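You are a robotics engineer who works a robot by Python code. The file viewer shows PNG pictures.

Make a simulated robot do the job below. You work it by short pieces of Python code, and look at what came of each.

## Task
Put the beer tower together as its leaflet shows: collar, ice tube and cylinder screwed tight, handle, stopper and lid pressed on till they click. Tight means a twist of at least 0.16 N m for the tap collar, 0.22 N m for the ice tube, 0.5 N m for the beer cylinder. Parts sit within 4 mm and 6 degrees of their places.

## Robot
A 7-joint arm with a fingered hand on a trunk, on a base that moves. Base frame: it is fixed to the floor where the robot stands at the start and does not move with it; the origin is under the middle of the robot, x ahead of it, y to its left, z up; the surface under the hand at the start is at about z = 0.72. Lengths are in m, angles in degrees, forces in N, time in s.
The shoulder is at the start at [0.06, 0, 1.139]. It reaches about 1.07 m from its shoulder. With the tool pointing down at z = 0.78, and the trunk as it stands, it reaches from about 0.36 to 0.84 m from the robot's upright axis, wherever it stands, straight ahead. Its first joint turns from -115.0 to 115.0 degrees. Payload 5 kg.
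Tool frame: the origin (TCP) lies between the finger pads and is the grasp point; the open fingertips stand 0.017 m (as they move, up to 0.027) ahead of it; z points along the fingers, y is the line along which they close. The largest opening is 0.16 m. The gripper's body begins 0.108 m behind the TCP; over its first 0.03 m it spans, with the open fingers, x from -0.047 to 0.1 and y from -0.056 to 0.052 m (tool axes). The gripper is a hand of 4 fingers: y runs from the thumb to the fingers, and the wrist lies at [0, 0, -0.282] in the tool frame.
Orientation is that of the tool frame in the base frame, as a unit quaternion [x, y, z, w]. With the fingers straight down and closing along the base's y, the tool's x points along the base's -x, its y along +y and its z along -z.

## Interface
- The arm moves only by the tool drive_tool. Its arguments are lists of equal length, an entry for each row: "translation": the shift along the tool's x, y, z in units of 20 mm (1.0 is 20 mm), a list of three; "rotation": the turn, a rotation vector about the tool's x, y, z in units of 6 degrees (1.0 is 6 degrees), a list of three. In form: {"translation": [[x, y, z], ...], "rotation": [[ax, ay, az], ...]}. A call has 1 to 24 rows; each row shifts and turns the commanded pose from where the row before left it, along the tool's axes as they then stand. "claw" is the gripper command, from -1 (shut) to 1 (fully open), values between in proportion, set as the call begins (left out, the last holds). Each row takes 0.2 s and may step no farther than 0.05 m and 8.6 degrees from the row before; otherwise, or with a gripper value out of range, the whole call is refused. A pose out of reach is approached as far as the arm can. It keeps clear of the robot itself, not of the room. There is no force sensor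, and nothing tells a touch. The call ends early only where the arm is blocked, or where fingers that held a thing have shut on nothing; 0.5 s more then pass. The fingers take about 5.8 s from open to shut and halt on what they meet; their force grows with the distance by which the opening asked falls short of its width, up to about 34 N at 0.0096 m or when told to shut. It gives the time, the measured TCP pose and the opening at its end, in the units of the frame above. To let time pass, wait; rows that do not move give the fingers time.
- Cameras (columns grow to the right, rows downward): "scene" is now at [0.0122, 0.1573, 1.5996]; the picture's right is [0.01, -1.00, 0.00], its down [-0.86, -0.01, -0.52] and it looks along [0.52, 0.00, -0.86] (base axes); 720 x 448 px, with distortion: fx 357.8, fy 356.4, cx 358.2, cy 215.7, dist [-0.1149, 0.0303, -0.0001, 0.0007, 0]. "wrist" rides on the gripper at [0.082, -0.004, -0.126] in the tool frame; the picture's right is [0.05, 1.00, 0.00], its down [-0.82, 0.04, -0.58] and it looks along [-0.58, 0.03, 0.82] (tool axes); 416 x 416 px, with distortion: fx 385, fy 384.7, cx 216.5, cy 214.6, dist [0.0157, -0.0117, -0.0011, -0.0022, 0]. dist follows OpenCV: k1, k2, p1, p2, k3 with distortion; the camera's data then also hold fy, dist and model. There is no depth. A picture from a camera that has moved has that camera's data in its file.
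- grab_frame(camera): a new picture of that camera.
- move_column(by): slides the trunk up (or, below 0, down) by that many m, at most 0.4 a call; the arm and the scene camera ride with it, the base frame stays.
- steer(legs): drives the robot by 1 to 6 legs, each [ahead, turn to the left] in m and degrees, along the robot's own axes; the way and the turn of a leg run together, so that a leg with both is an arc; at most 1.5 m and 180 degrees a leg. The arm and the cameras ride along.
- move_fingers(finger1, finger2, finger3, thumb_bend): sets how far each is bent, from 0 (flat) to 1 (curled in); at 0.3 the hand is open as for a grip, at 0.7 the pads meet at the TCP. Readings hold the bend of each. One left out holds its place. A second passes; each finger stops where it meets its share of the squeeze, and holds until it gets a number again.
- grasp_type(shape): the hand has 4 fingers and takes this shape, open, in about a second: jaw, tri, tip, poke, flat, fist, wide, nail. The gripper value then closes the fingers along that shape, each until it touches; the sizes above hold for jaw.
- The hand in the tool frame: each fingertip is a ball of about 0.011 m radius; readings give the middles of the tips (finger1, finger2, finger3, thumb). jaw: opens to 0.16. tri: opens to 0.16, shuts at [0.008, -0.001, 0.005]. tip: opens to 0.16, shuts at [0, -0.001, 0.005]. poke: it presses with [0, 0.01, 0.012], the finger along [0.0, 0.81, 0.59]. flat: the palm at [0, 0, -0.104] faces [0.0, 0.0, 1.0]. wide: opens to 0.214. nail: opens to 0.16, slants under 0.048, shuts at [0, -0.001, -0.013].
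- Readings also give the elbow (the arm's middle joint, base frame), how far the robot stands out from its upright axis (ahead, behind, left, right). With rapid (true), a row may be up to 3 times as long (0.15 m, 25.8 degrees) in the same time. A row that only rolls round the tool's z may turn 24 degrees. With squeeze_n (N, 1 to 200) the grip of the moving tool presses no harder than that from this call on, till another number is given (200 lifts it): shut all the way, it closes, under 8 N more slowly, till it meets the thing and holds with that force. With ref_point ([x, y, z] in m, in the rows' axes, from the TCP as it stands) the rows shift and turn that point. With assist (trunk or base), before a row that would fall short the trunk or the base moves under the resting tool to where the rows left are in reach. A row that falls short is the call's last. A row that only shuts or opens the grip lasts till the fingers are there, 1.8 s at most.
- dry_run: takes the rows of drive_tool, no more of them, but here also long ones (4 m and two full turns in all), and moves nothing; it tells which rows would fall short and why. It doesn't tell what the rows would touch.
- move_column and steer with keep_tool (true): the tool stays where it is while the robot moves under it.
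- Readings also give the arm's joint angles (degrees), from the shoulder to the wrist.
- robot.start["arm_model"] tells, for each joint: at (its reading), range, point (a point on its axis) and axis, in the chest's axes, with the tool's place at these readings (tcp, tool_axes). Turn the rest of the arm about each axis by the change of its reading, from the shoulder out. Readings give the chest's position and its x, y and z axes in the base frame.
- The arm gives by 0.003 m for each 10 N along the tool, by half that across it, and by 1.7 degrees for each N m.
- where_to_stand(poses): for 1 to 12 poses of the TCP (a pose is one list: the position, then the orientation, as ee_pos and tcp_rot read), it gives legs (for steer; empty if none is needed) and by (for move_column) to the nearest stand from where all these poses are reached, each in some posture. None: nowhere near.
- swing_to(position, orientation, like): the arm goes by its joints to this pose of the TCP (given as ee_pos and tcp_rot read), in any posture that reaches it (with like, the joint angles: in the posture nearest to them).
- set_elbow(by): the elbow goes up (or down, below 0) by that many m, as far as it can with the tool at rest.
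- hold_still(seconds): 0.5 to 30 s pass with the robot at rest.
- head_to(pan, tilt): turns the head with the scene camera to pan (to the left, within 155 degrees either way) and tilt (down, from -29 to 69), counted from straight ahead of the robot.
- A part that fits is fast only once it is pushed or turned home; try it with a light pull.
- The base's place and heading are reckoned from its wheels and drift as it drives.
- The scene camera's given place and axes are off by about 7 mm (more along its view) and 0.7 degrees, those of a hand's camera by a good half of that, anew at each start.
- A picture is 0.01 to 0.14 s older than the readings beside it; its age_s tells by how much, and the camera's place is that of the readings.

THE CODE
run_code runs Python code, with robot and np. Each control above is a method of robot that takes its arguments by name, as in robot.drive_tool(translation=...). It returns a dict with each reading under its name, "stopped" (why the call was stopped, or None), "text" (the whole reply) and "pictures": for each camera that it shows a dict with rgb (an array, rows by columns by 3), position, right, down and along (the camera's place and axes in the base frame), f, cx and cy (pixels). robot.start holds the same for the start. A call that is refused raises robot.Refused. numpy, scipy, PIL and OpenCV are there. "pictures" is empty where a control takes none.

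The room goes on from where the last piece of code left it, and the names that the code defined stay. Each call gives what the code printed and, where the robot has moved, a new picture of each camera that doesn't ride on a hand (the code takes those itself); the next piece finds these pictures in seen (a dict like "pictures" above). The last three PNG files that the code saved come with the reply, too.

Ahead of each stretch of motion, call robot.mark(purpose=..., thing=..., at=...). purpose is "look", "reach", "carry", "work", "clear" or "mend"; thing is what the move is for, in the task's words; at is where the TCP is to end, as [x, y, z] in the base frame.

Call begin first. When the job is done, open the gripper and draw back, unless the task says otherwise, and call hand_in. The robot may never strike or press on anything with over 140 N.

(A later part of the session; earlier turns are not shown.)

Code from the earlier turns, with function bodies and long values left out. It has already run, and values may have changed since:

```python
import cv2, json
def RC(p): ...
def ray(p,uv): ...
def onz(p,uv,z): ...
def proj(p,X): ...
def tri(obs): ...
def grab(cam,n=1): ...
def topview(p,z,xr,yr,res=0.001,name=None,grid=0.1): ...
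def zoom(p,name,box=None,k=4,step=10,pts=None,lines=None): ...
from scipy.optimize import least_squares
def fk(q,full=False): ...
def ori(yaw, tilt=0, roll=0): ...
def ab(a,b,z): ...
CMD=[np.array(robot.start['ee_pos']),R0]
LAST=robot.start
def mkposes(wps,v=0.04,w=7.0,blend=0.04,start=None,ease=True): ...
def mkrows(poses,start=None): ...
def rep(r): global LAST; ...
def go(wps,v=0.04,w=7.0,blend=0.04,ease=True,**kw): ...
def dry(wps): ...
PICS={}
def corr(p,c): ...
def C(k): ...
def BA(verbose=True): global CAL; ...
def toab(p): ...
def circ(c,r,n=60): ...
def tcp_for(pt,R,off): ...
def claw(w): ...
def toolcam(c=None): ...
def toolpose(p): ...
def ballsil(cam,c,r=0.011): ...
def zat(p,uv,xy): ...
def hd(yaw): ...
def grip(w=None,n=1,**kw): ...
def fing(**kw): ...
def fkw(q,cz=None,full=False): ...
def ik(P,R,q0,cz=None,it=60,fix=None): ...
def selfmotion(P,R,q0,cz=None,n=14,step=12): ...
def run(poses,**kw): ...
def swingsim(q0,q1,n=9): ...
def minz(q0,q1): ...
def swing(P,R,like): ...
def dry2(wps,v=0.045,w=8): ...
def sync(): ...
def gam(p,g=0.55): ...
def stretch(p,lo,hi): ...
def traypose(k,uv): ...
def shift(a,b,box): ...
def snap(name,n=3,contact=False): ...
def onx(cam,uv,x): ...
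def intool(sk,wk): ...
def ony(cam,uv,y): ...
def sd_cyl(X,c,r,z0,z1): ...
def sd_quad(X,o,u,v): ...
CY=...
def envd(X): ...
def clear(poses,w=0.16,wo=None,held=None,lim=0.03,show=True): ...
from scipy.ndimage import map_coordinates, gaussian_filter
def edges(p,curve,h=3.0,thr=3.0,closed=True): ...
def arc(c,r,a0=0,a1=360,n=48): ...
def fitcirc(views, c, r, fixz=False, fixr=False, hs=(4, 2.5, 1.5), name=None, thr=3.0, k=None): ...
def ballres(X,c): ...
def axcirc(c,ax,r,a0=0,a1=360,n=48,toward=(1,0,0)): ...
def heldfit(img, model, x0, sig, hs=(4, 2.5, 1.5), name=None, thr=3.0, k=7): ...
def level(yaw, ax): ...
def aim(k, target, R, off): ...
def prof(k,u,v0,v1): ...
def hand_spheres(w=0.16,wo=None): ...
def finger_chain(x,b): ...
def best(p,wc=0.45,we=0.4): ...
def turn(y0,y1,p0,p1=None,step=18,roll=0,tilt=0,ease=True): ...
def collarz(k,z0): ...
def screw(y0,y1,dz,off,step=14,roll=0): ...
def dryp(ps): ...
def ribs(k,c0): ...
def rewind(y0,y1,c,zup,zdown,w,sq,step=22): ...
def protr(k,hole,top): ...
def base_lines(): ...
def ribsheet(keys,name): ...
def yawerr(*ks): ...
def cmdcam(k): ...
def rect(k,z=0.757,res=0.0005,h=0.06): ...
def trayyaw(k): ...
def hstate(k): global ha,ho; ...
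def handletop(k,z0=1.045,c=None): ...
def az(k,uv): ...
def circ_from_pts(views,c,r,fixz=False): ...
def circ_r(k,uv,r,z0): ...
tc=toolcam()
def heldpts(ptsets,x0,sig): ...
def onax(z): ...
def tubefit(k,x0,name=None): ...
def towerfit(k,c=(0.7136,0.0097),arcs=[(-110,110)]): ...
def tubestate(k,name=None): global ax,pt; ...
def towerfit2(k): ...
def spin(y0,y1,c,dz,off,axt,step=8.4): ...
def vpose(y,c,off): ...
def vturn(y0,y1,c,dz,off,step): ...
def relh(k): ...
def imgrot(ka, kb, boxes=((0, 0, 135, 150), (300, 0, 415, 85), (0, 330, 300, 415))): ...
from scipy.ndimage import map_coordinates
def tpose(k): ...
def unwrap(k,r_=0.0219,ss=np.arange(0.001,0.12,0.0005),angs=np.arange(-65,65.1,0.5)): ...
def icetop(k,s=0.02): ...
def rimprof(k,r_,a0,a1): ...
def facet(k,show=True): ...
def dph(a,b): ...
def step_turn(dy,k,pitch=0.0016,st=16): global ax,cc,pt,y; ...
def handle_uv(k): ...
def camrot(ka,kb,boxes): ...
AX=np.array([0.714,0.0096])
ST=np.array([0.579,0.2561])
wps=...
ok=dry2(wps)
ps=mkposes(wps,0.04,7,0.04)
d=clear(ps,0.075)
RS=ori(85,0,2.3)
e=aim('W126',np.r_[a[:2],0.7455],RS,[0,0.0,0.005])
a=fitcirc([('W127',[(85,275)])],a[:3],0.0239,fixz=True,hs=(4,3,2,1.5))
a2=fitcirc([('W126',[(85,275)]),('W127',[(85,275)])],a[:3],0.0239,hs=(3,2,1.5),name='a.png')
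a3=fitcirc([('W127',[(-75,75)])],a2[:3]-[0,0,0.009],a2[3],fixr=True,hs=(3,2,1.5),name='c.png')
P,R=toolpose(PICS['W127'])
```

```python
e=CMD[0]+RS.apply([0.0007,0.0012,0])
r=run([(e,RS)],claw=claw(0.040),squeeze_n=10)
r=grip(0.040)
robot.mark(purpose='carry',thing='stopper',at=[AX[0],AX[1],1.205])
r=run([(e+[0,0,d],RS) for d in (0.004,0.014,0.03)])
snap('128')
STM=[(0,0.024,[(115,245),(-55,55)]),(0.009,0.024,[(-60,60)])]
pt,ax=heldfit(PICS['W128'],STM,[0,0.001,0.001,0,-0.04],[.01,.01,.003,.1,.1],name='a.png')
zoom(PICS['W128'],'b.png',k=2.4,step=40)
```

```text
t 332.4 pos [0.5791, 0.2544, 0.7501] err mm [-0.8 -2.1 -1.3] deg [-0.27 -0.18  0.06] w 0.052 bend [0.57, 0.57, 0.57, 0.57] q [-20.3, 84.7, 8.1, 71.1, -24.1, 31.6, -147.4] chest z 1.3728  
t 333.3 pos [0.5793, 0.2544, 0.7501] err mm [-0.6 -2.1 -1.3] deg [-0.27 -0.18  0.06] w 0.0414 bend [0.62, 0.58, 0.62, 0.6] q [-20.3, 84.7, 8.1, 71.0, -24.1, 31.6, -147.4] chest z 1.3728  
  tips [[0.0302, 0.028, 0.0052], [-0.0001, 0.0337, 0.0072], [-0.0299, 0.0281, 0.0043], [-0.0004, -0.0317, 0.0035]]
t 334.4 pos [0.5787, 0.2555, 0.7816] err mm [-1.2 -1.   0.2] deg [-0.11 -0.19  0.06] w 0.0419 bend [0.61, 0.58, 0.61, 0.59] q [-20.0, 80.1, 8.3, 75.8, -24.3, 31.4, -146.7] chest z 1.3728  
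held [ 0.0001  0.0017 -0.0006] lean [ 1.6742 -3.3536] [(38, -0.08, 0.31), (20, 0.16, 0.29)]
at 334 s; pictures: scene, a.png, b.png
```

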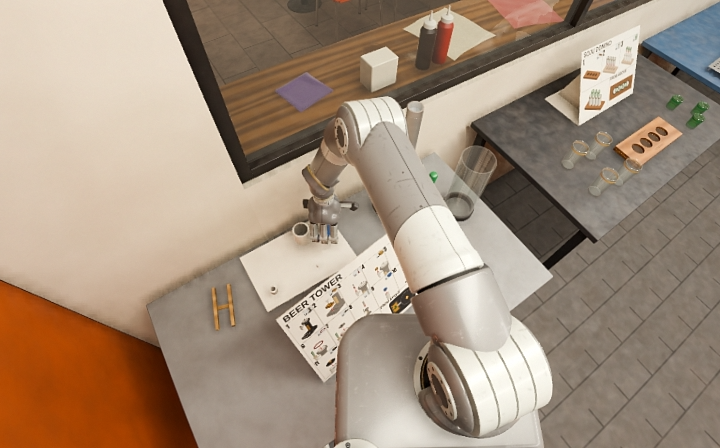

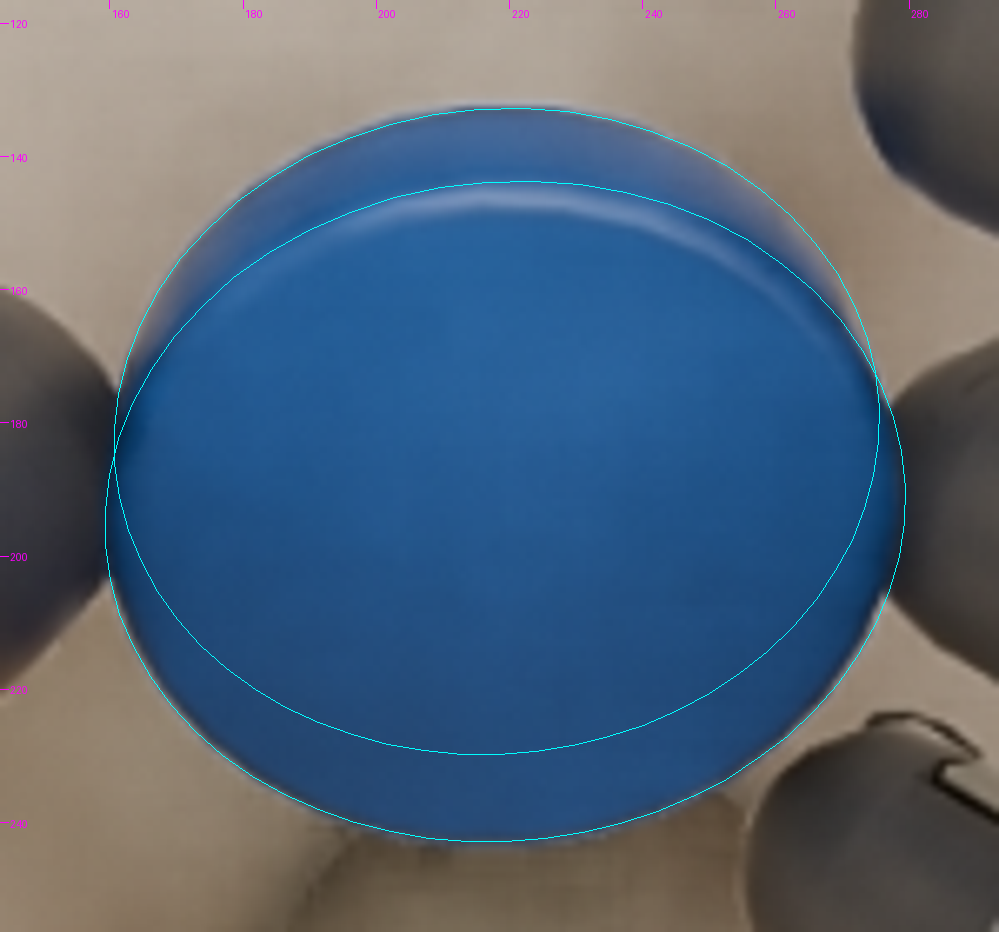

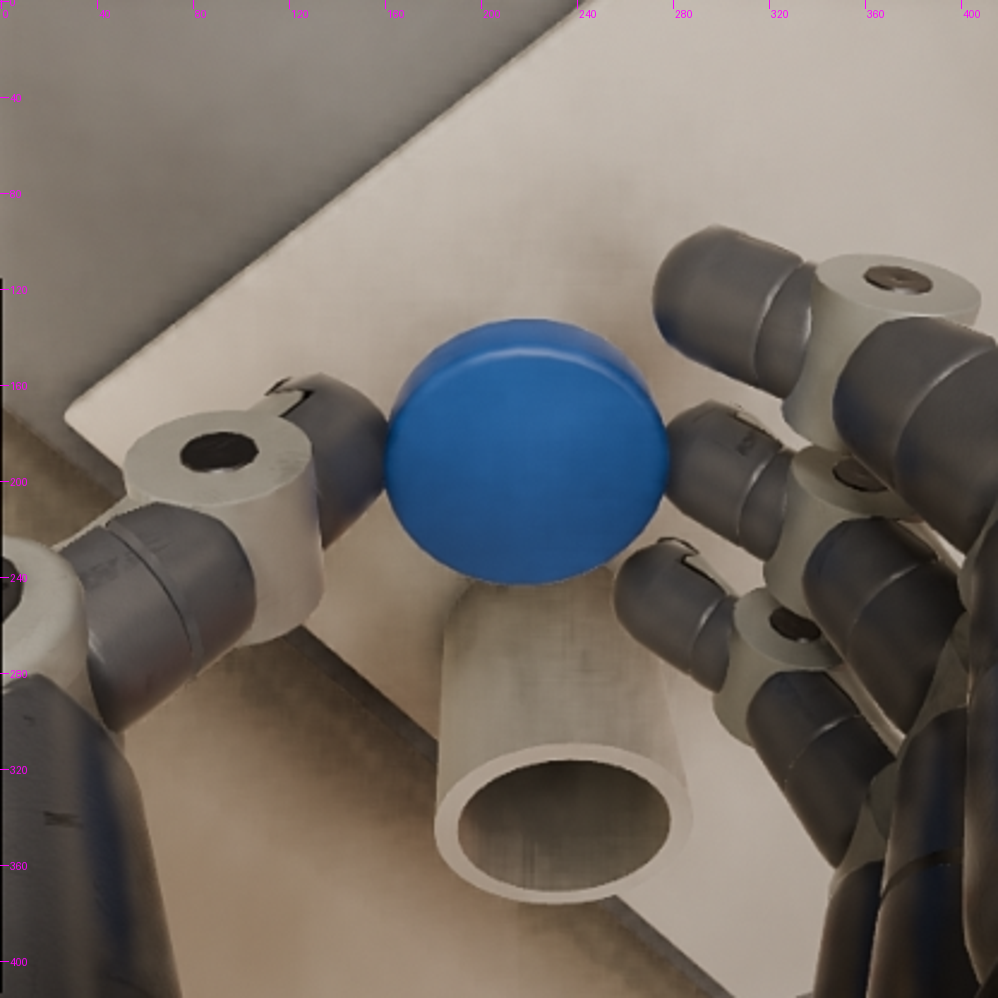

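```python
p0,a0=heldfit(PICS['W127'],STM,[0,0.001,0.001,0,-0.04],[.01,.01,.003,.1,.1])
P,R=toolpose(PICS['W127']);atrue=R.inv().apply([0,0,-1.]);print(np.degrees(atrue[:2]),'top z',(P+R.apply(p0))[2])
abias=a0-atrue;SL=(P+R.apply(p0))[2]-0.728
axs_=ax-abias;axs_/=np.linalg.norm(axs_);print(np.degrees(axs_[:2]),SL)
RL=level(45,axs_);off=pt+axs_*SL
e=tcp_for(np.r_[AX,1.1955+0.022],RL,off)
wps=[([ST[0],ST[1]-0.005,1.0],level(80,axs_)),([0.65,0.125,1.26],level(58,axs_)),(e+[0,0,0.025],RL),(e,RL)]
ok=dry2(wps);ps=mkposes(wps,0.036,6.5,0.04);d=clear(ps,0.044,held=[[0,0,0.008,0.025]]);print(len(ps))
if ok:
    r=run(ps);snap('129')
    pt,ax=heldfit(PICS['W129'],STM,list(pt)+list(ax[:2]),[.01,.01,.003,.1,.1])
    zoom(PICS['W129'],'b.png',box=(120,40,320,260),k=4.5,step=20,lines=[proj(C('W129'),arc(np.r_[AX,1.1955],r_)) for r_ in (0.0219,)])
```

```text
held [0.0003 0.0019 0.0018] lean [-1.3844 -3.3248] [(34, 0.01, 0.15), (21, -0.03, 0.31)]
[-0.0784 -2.2335] top z 0.7494454277640804
[ 2.971  -2.2591] 0.021445427764080427
15 rows: every row is in reach
fingertips at the last pose, as now bent (base frame): [[0.673, 0.009, 1.231], [0.69, 0.034, 1.231], [0.714, 0.052, 1.234], [0.738, -0.015, 1.232]]
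clear: {'holder': (20, 0, [-30, 33, 6]), 'stopper': (10, 0, [0, 0, 8]), 'tube': (9, 20, [0, 0, 8])}
21
t 339.1 pos [0.7137, 0.0097, 1.238] err mm [-1.6  1.1 -0.3] deg [ 0.05 -0.19  0.43] w 0.0403 bend [0.61, 0.58, 0.61, 0.6] q [4.4, 39.7, 5.7, 75.1, -21.4, 76.4, -157.0] chest z 1.3731  
held [ 0.0001  0.0019 -0.0003] lean [ 0.9755 -4.6532] [(38, -0.16, 0.25), (24, 0.19, 0.41)]
at 339 s; pictures: scene, b.png
```

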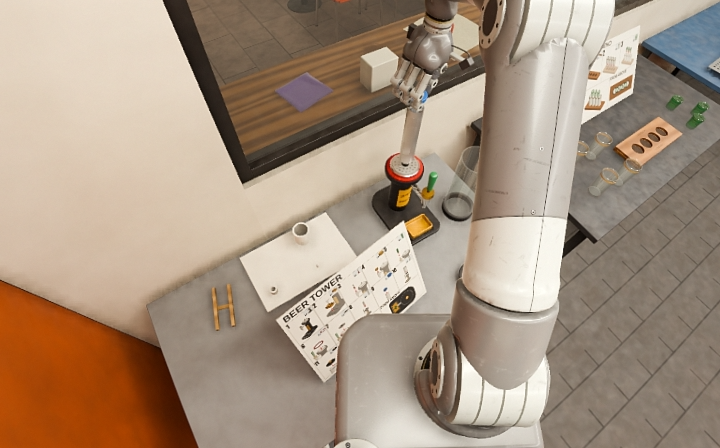

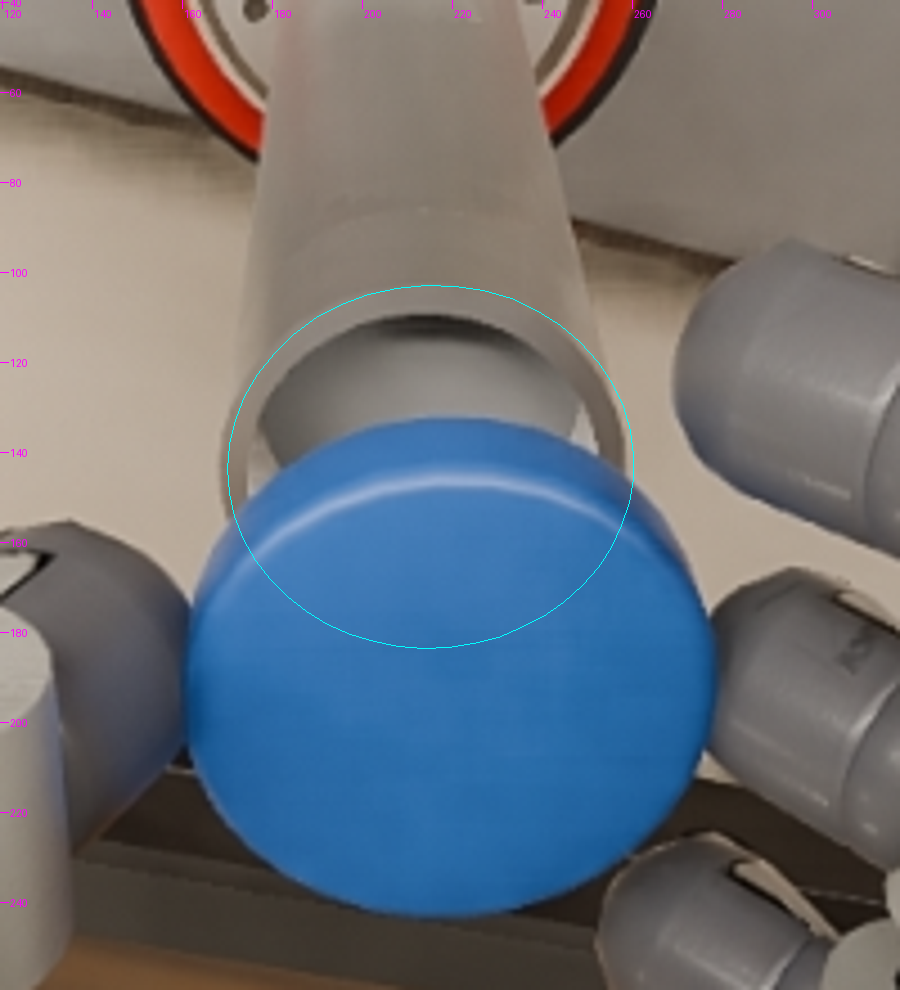

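```python
def bluesil(k,c=(219,188)):
    im=gaussian_filter(PICS[k]['rgb'].astype(float),(0.5,0.5,0));out=[]
    for a in np.radians(np.arange(0,360,3)):
        d=np.array([np.cos(a),np.sin(a)]);t=np.arange(45,72,0.1);uv=np.array(c)+t[:,None]*d
        col=np.stack([map_coordinates(im[...,j],[uv[:,1],uv[:,0]],order=1) for j in range(3)],1)
        bl=(col[:,2]-col[:,0])/(col.sum(1)+1);j=np.where(bl>0.02)[0]
        if len(j)==0:continue
        j=j[np.r_[True,np.cumsum(np.diff(j)>5)==0]][-1];g=np.linalg.norm(np.gradient(gaussian_filter(col,(4,0)),axis=0),axis=1);lo=max(j-20,0);hi=min(j+25,len(t));jj=lo+g[lo:hi].argmax()
        if g[jj]>0.8:out.append(uv[jj])
    return np.array(out)
def silres(E,c,a,r_,t_,f_):
    a=np.r_[a,1];a/=np.linalg.norm(a);th=np.radians(np.arange(0,91,15))
    prof=[(f_-f_*np.sin(q),r_-f_+f_*np.cos(q)) for q in th]+[(t_-f_+f_*np.sin(q),r_-f_+f_*np.cos(q)) for q in th]
    uv=np.concatenate([proj(tc,axcirc(c+s*a,a,rr,0,360,181)) for s,rr in prof]);A=np.radians(np.arange(0,360,1.));N=np.c_[np.cos(A),np.sin(A)]
    return ((E@N.T)-(uv@N.T).max(0)).max(1)
E0=bluesil('W127',(219,185));s=least_squares(lambda x:silres(E0,x[:3],atrue[:2]/atrue[2],0.024,x[3],0.0012),[0,.002,0,.01],x_scale=.001,loss='soft_l1',f_scale=.2,diff_step=None);print(s.x,np.median(abs(s.fun)),len(E0))
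P,R=toolpose(PICS['W127']);print('top z',(P+R.apply(s.x[:3])));TH=s.x[3];SL=(P+R.apply(s.x[:3]))[2]-0.728
def stopfit(k,c=(219,188)):
    E=bluesil(k,c);s=least_squares(lambda x:silres(E,x[:3],x[3:5],0.024,TH,0.0012),[0.0001,.002,0.0001,0.01,-0.04],x_scale=[.001]*3+[.02]*2,loss='soft_l1',f_scale=.2)
    a=np.r_[s.x[3:5],1];a/=np.linalg.norm(a);P,R=toolpose(PICS[k]);print(k,s.x[:3],np.degrees(s.x[3:5]),round(np.median(abs(s.fun)),2),len(E),'world top',P+R.apply(s.x[:3]),'lean',np.degrees(R.apply(a)[:2]));return s.x[:3],a
stopfit('W128');pt,ax=stopfit('W129')
a=fitcirc([('W129',[(-95,85)])],np.r_[AX+[0.0005,-0.0005],1.1955],0.0219,fixz=True,hs=(2,1.5,1),thr=1.5)
b=fitcirc([('W129',[(-95,80)])],a[:3],0.0189,fixz=True,hs=(2,1.5,1),thr=1.5,name='a.png')
P,R=toolpose(PICS['W129']);print('plug end',P+R.apply(pt+ax*SL))
```

```text
[0.0004 0.0017 0.0004 0.0111] 0.15835210220964058 120
top z [0.5791 0.257  0.7508]
W128 [-0.0005  0.0015 -0.0001] [-0.1608 -2.6993] 0.15 111 world top [0.5774 0.2569 0.7816] lean [0.5807 0.0907]
W129 [-0.0001  0.0017 -0.0006] [ 0.1208 -3.366 ] 0.12 110 world top [0.7137 0.0101 1.2383] lean [2.8749 1.2751]
circle [0.7146 0.009  1.1955 0.0219] n [27] med 0.09
circle [0.7147 0.0091 1.1955 0.019 ] n [26] med 0.1
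plug end [0.7149 0.0106 1.2155]
at 339 s; pictures: a.png
```

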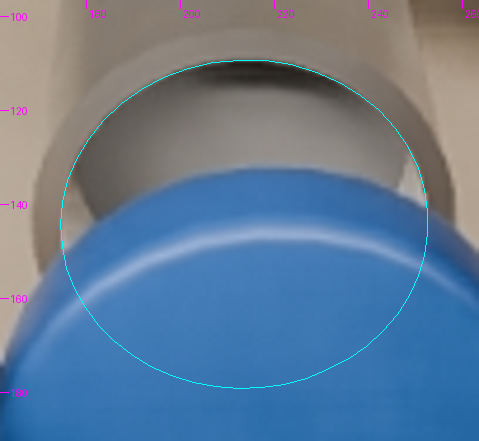

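```python
axs_=np.array([0,-0.053,1]);axs_/=np.linalg.norm(axs_)
RL=level(45,axs_);off=pt+axs_*SL
e=aim('W129',[0.71465,0.00905,1.1985],RL,off)
r=go([(e,RL)],v=0.008,w=2)
snap('130');pt,ax=stopfit('W130')
P,R=toolpose(PICS['W130']);pe=P+R.apply(pt+axs_*SL);print('plug end',pe)
a=fitcirc([('W130',[(-70,65)])],np.r_[pe[:2],1.1955],0.0219,fixz=True,fixr=True,hs=(3,2,1.5,1),thr=1.5)
zoom(PICS['W130'],'b.png',box=(120,40,320,260),k=4.5,step=20,lines=[proj(C('W130'),arc(np.r_[pe[:2],z],0.0219)) for z in (1.1955,1.1755,1.1)])
```

```text
t 340.3 pos [0.7158, 0.0088, 1.2197] err mm [-0.3  1.3 -1.6] deg [-0.01 -0.4   0.32] w 0.0407 bend [0.61, 0.59, 0.6, 0.6] q [3.1, 42.8, 4.8, 72.2, -23.8, 79.3, -156.9] chest z 1.3731  
W130 [ 0.0001  0.0011 -0.0004] [-1.4613 -2.9714] 0.28 111 world top [0.7152 0.0087 1.2213] lean [1.1741 1.0797]
plug end [0.7153 0.0087 1.1985]
circle [0.7149 0.0096 1.1955 0.0219] n [22] med 0.11
at 340 s; pictures: scene, b.png
```

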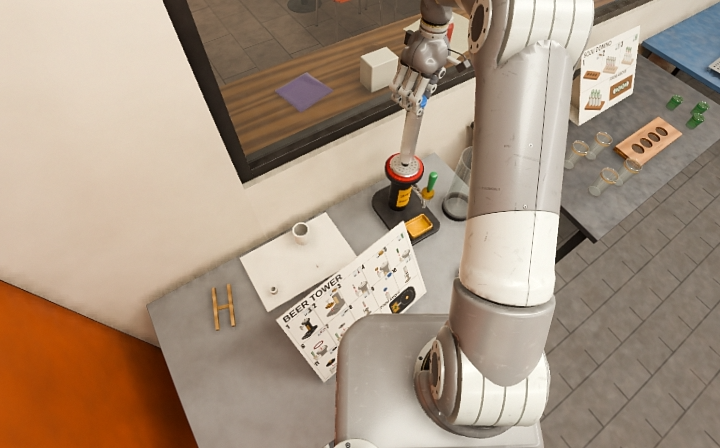

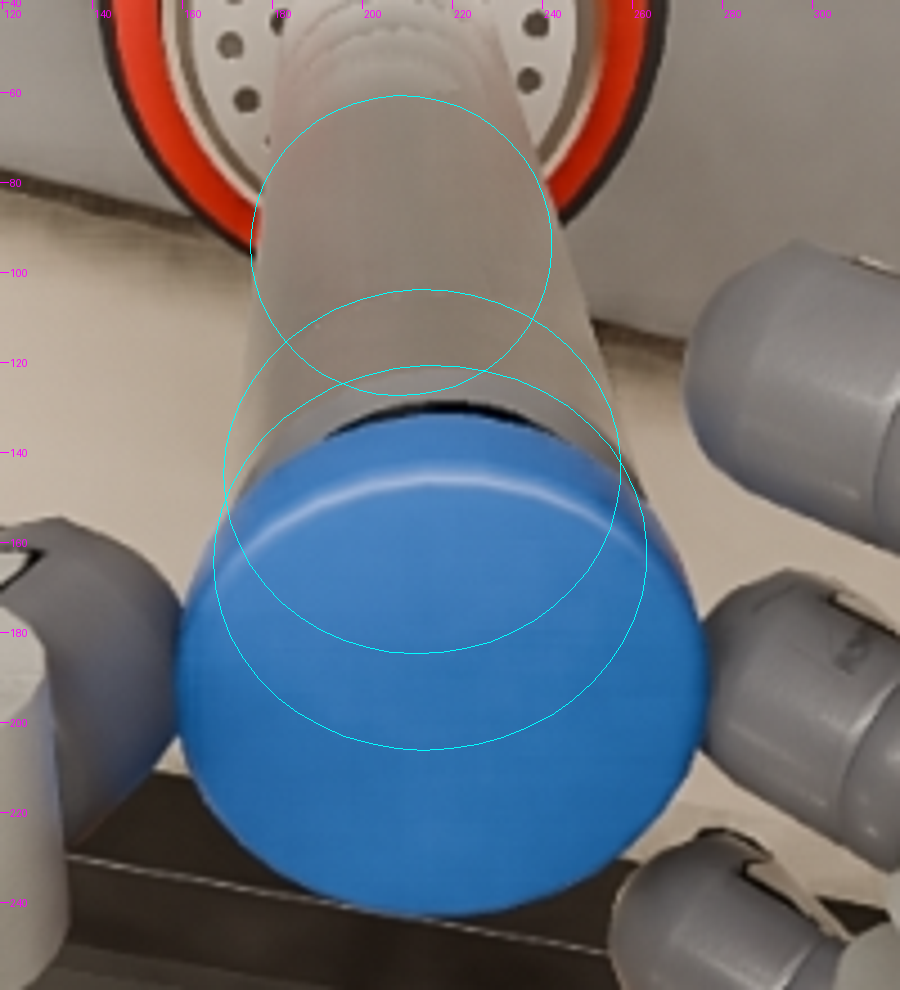

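```python
e=CMD[0]+[-0.0004,0.0008,0]
r=run([(e+[0,0,-d],RL) for d in (0.0015,0.0045,0.008,0.011)])
snap('131',contact=True);pt,ax=stopfit('W131');print(LAST['fingertips'])
def stoph(k):
    P,R=toolpose(PICS[k]);t=P+R.apply(pt)
    a=fitcirc([(k,[(-130,130)])],np.r_[t[:2],0.963],0.0401,fixz=True,hs=(3,2,1.5))
    a=fitcirc([(k,[(-130,130)])],a[:3],0.0401,fixr=True,hs=(1.5,1));print(' stopper top over tube top',t[2]-a[2]-0.2329)
stoph('W131')
zoom(PICS['W131'],'b.png',box=(120,0,320,260),k=4,step=20,lines=[proj(tc,axcirc(pt+axs_*s,axs_,0.0219,0,360,60)) for s in (0.031,)])
```

```text
t 341.5 pos [0.7142, 0.0096, 1.2094] err mm [-1.5  1.3 -0.9] deg [-0.01 -0.4   0.32] w 0.0409 bend [0.61, 0.59, 0.6, 0.6] q [3.1, 43.3, 4.9, 73.0, -23.4, 77.6, -156.1] chest z 1.3731  
W131 [-0.0001  0.0012 -0.0004] [-0.9711 -2.7027] 0.11 111 world top [0.7138 0.0099 1.2103] lean [0.6087 0.8026]
[[0.0303, 0.0289, 0.0065], [0.0005, 0.033, 0.0072], [-0.0294, 0.0297, 0.0066], [-0.0001, -0.0338, 0.0039]]
circle [0.7146 0.0096 0.963  0.0402] n [39] med 0.1
circle [0.7145 0.0095 0.9635 0.0401] n [41] med 0.12
 stopper top over tube top 0.013912307924047407
at 341 s; pictures: scene, b.png
```

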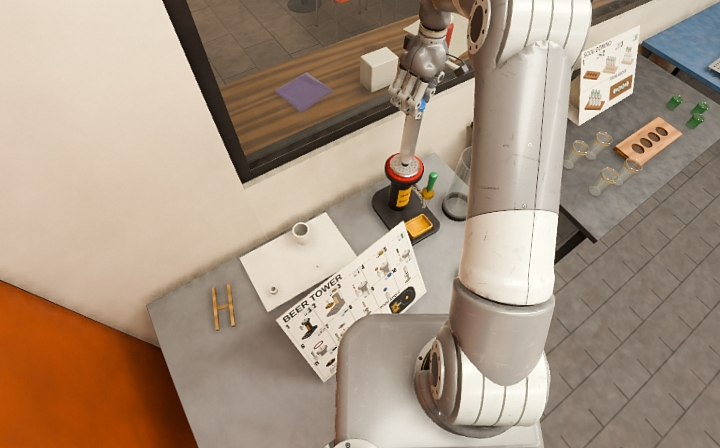

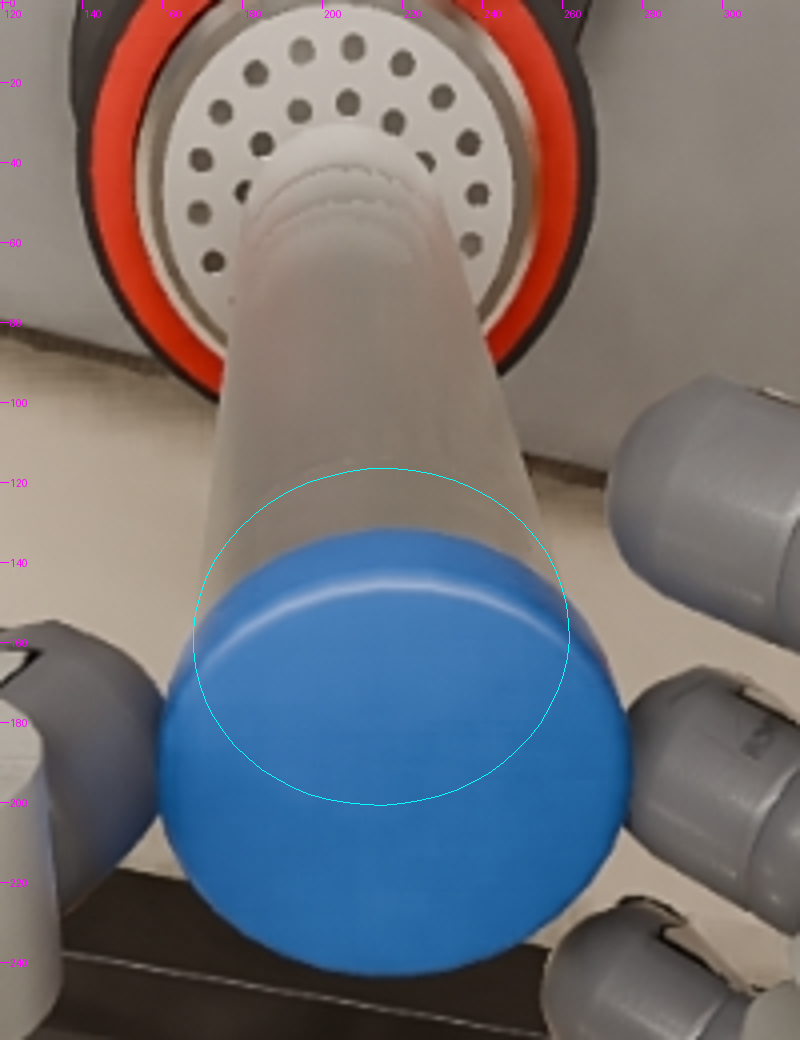

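```python
e=CMD[0].copy()
robot.mark(purpose='work',thing='stopper',at=(e-[0,0,0.007]).tolist())
r=run([(e+[0,0,-d],RL) for d in (0.002,0.0045,0.007)])
snap('132',contact=True);pt,ax=stopfit('W132',(218,190));print(LAST['fingertips']);stoph('W132')
zoom(PICS['W132'],'b.png',box=(120,0,320,260),k=4,step=20,lines=[proj(tc,axcirc(pt+axs_*s,axs_,0.0219,90,270,60)) for s in (0.031,)])
```

```text
t 342.3 pos [0.7166, 0.0082, 1.2052] err mm [ 0.9 -0.1  1.9] deg [-0.07 -0.55  0.32] w 0.041 bend [0.61, 0.59, 0.6, 0.6] q [3.1, 43.6, 5.0, 73.2, -23.2, 76.8, -155.8] chest z 1.3732  
W132 [-0.0003  0.0015 -0.0017] [ 0.3536 -3.147 ] 0.12 110 world top [0.7146 0.009  1.2062] lean [ 0.209  -0.4601]
[[0.0303, 0.0289, 0.0065], [0.0005, 0.033, 0.0072], [-0.0294, 0.0297, 0.0066], [-0.0001, -0.0338, 0.0039]]
circle [0.715  0.0081 0.963  0.0401] n [39] med 0.07
circle [0.7151 0.0082 0.9626 0.0401] n [39] med 0.08
 stopper top over tube top 0.010741163295077683
at 342 s; pictures: scene, b.png
```

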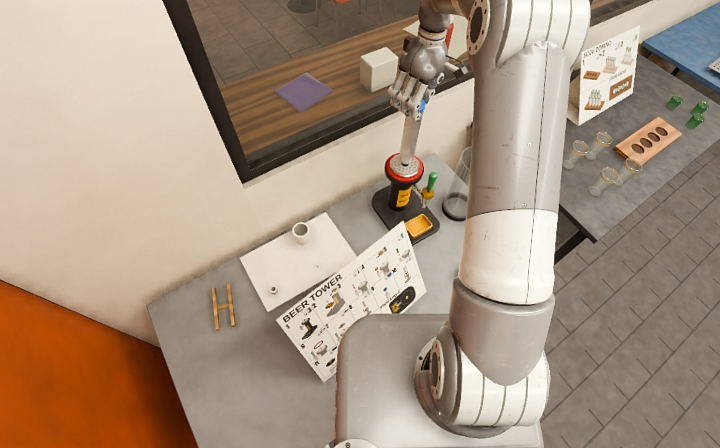

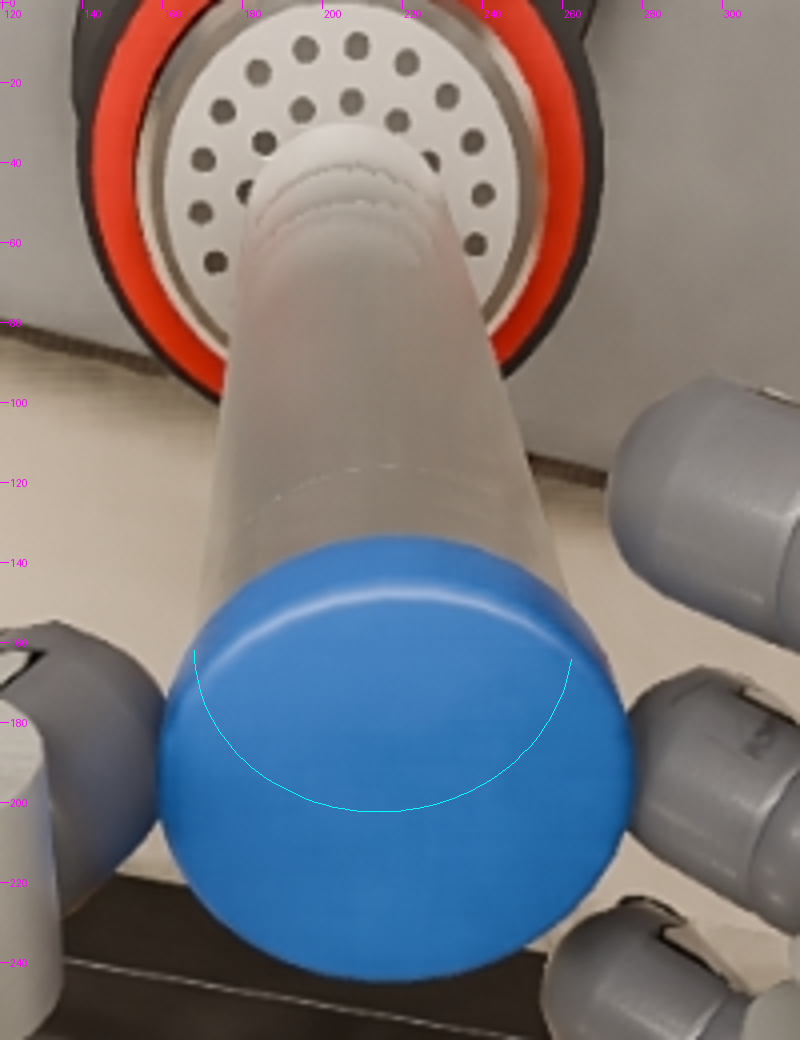

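```python
def seam_s(k,p_,a_,s0):
    ex=np.array([1.,0,0]);ex-=a_*(ex@a_);ex/=np.linalg.norm(ex);ey=np.cross(a_,ex);A=np.radians(np.arange(-30,30.1,1));ss=s0+np.arange(-0.006,0.006,0.0001)
    X=p_+ss[:,None,None]*a_+0.0219*(np.cos(A)[None,:,None]*ex+np.sin(A)[None,:,None]*ey);uv=proj(tc,X.reshape(-1,3))
    u=map_coordinates(PICS[k]['rgb'].astype(float).mean(2),[uv[:,1],uv[:,0]],order=1).reshape(len(ss),-1).mean(1);u=gaussian_filter(u,3)-gaussian_filter(u,12);return round(ss[u.argmax()]*1000,2),round(u.max(),2)
print(seam_s('W125',*tpose('W125'),0.02))
def sgap(k,c=(218,190)):
    p_,a_=stopfit(k,c);av=toolpose(PICS[k])[1].inv().apply([0,0,-1.]);print('  seam below stopper top',seam_s(k,p_,av,0.033));return p_,a_
sgap('W131');sgap('W132')
grip(0.040,squeeze_n=4)
e=CMD[0].copy()
r=run([(e+[0,0,d],RL) for d in (0.002,0.0045,0.007)])
snap('133',contact=True);pt,ax=sgap('W133',(218,186));stoph('W133');print(LAST['fingertips'])
zoom(PICS['W133'],'b.png',box=(120,0,320,260),k=4,step=20)
```

```text
(np.float64(20.1), np.float64(7.55))
W131 [-0.0001  0.0012 -0.0005] [-0.9111 -2.6564] 0.11 110 world top [0.7138 0.0098 1.2104] lean [0.5337 0.7923]
  seam below stopper top (np.float64(33.8), np.float64(0.68))
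W132 [-0.0003  0.0015 -0.0017] [ 0.3536 -3.147 ] 0.12 110 world top [0.7146 0.009  1.2062] lean [ 0.209  -0.4601]
  seam below stopper top (np.float64(32.9), np.float64(1.34))
t 342.6 pos [0.7166, 0.0082, 1.205] err mm [ 0.9 -0.1  1.7] deg [-0.07 -0.55  0.32] w 0.0407 bend [0.61, 0.59, 0.61, 0.6] q [3.2, 43.6, 5.0, 73.2, -23.2, 76.8, -155.8] chest z 1.3732  
  tips [[0.0303, 0.0289, 0.0065], [0.0005, 0.033, 0.0072], [-0.0299, 0.0287, 0.0063], [-0.0001, -0.0338, 0.0039]]
t 343.7 pos [0.7141, 0.0079, 1.2072] err mm [-1.6 -0.4 -3.1] deg [-0.01 -0.4   0.32] w 0.0407 bend [0.61, 0.59, 0.61, 0.59] q [3.2, 43.3, 5.0, 73.3, -23.3, 77.3, -156.0] chest z 1.3731  
W133 [-0.0012  0.0011  0.0009] [ 0.1517 -3.4782] 0.11 111 world top [0.7142 0.0099 1.2065] lean [ 0.5159 -0.4231]
  seam below stopper top (np.float64(32.7), np.float64(1.08))
circle [0.7149 0.0095 0.963  0.0401] n [41] med 0.11
circle [0.7149 0.0095 0.9629 0.0401] n [42] med 0.11
 stopper top over tube top 0.010706597472479373
[[0.0303, 0.0289, 0.0065], [0.0005, 0.033, 0.0072], [-0.0299, 0.0287, 0.0063], [-0.0001, -0.0338, 0.0039]]
at 344 s; pictures: scene, b.png
```

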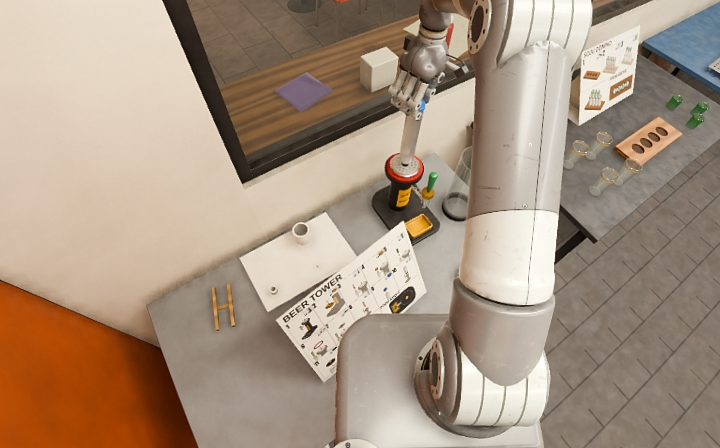

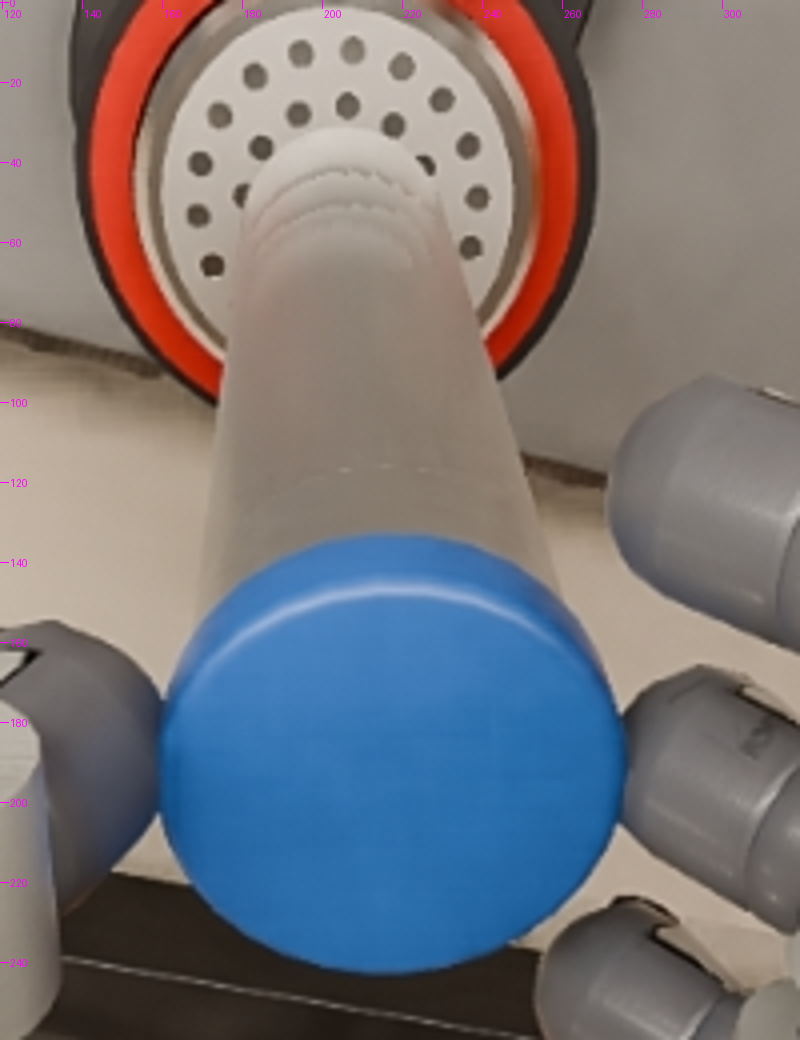

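```python
def silworld(k,c,r_,t_,f_,f2):
    th=np.radians(np.arange(0,91,15));prof=[(f_-f_*np.sin(q),r_-f_+f_*np.cos(q)) for q in th]+[(t_-f2+f2*np.sin(q),r_-f2+f2*np.cos(q)) for q in th]
    uv=np.concatenate([proj(C(k),arc(np.array(c)-[0,0,s],rr)) for s,rr in prof]).astype(np.float32);h=cv2.convexHull(uv)[:,0];return np.r_[h,h[:1]]
for k,nm in (('W57','a.png'),('W38','b.png'),('W42','c.png')):
    c=C(k);uv=np.ravel(proj(c,np.array([[0.579,0.2561,0.742]])));h=45 if k=='W57' else 28
    zoom(PICS[k],nm,box=(int(uv[0]-h),int(uv[1]-h),int(uv[0]+h),int(uv[1]+h)),k=int(450/h),step=10)
```

```text
at 344 s; pictures: a.png, b.png, c.png
```

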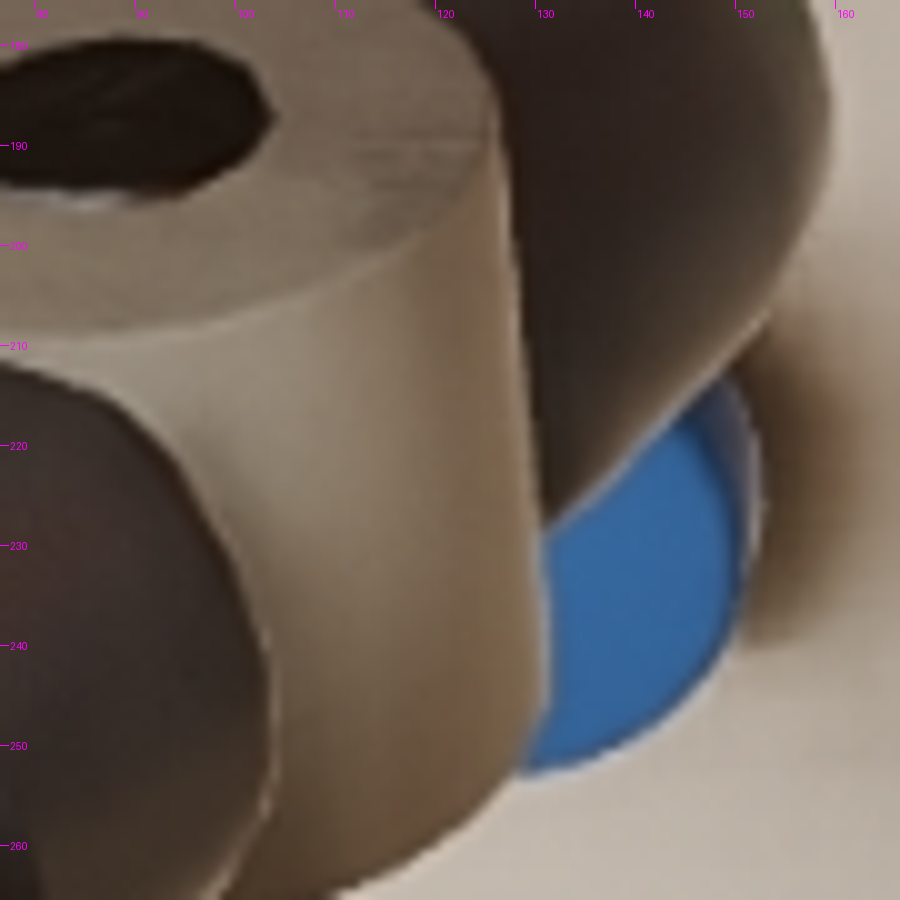

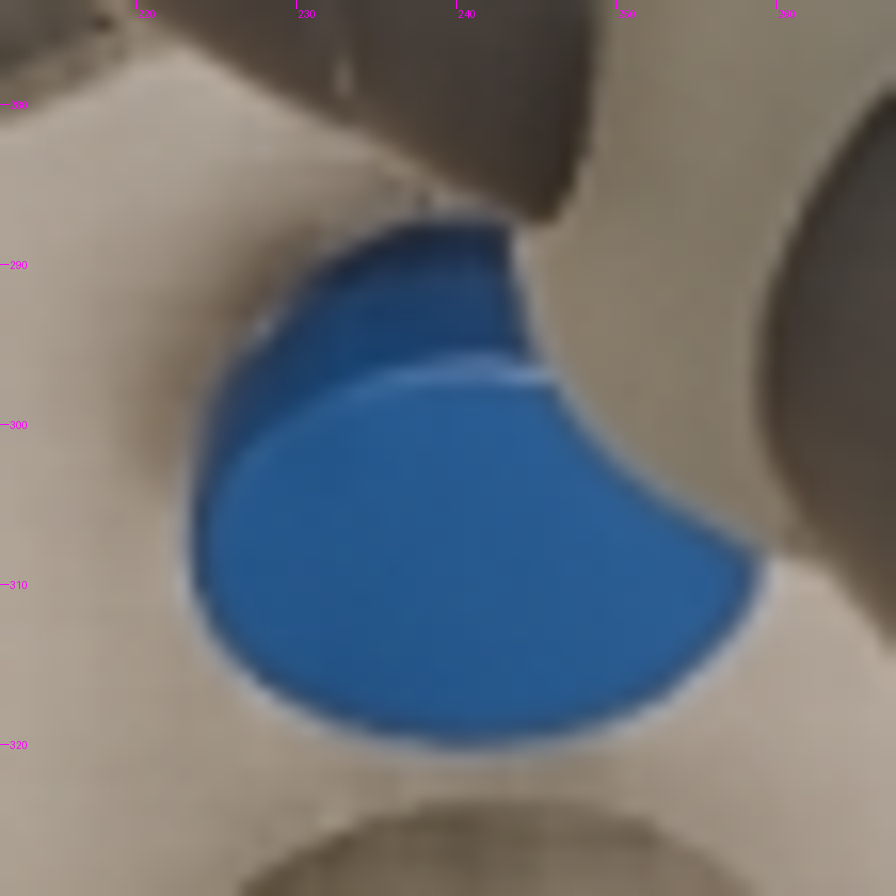

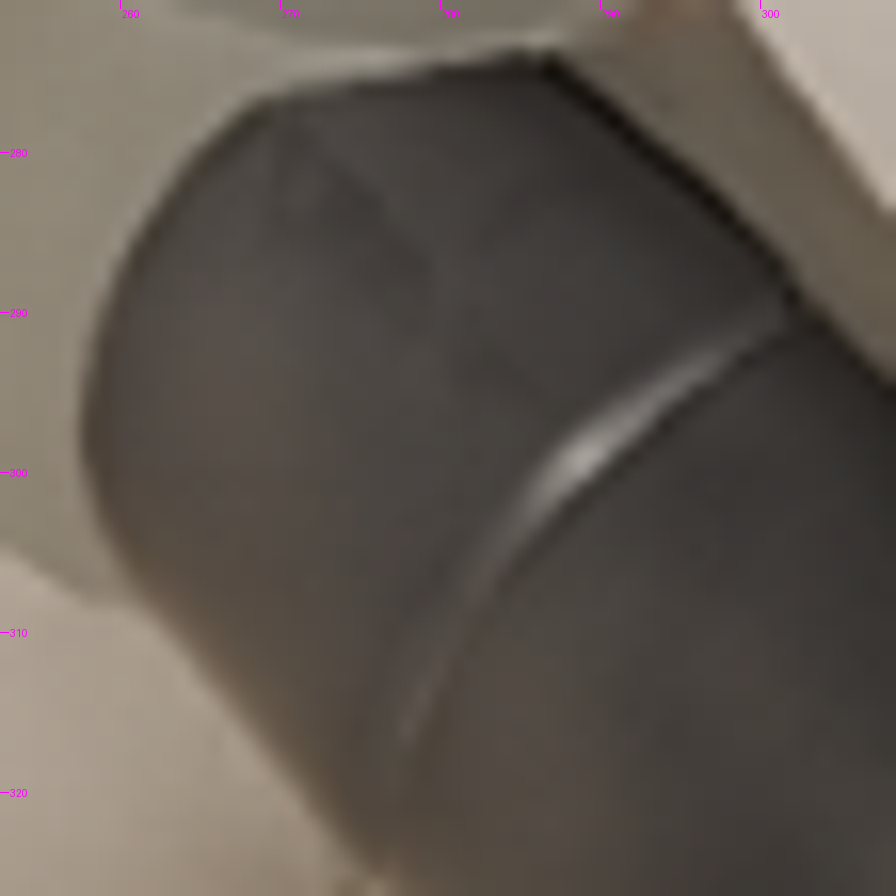

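```python
P,R=toolpose(PICS['W133']);stop_top=P+R.apply(pt)
RP=ori(45,0,3)
e=aim('W133',stop_top+[0,0,0.005],RP,[0,-0.038,0.018])
robot.mark(purpose='work',thing='stopper',at=(e-[0,0,0.011]).tolist())
grip(0.055,squeeze_n=20)
p=CMD[0].copy()
r=run([(p+[0,0,0.010],RP),(p+[0,0,0.024],RP),((p+e)/2*[1,1,0]+[0,0,e[2]+0.004],RP),(e,RP)])
snap('134');print(LAST['fingertips'])
zoom(PICS['W134'],'b.png',k=2.4,step=40)
zoom(PICS['S134'],'a.png',box=(370,60,450,140),k=10,step=10)
```

```text
t 344.9 pos [0.7151, 0.0085, 1.2091] err mm [-0.6  0.2 -1.2] deg [-0.01 -0.4   0.32] w 0.0541 bend [0.57, 0.56, 0.57, 0.57] q [3.2, 43.3, 5.0, 73.1, -23.4, 77.5, -156.1] chest z 1.3731  
  tips [[0.0307, 0.0381, 0.0061], [0.0009, 0.0375, 0.0057], [-0.0301, 0.0384, 0.0057], [-0.0001, -0.0399, 0.0048]]
t 346.1 pos [0.6883, 0.0353, 1.2314] err mm [-1.  -0.6 -2.9] deg [-0.18 -0.21  0.18] w 0.0543 bend [0.56, 0.56, 0.56, 0.57] q [0.6, 37.9, 4.3, 79.0, -22.2, 76.6, -153.8] chest z 1.3729  
[[0.0307, 0.0381, 0.0061], [0.0009, 0.0375, 0.0057], [-0.0301, 0.0384, 0.0057], [-0.0001, -0.0399, 0.0048]]
at 346 s; pictures: scene, b.png, a.png
```

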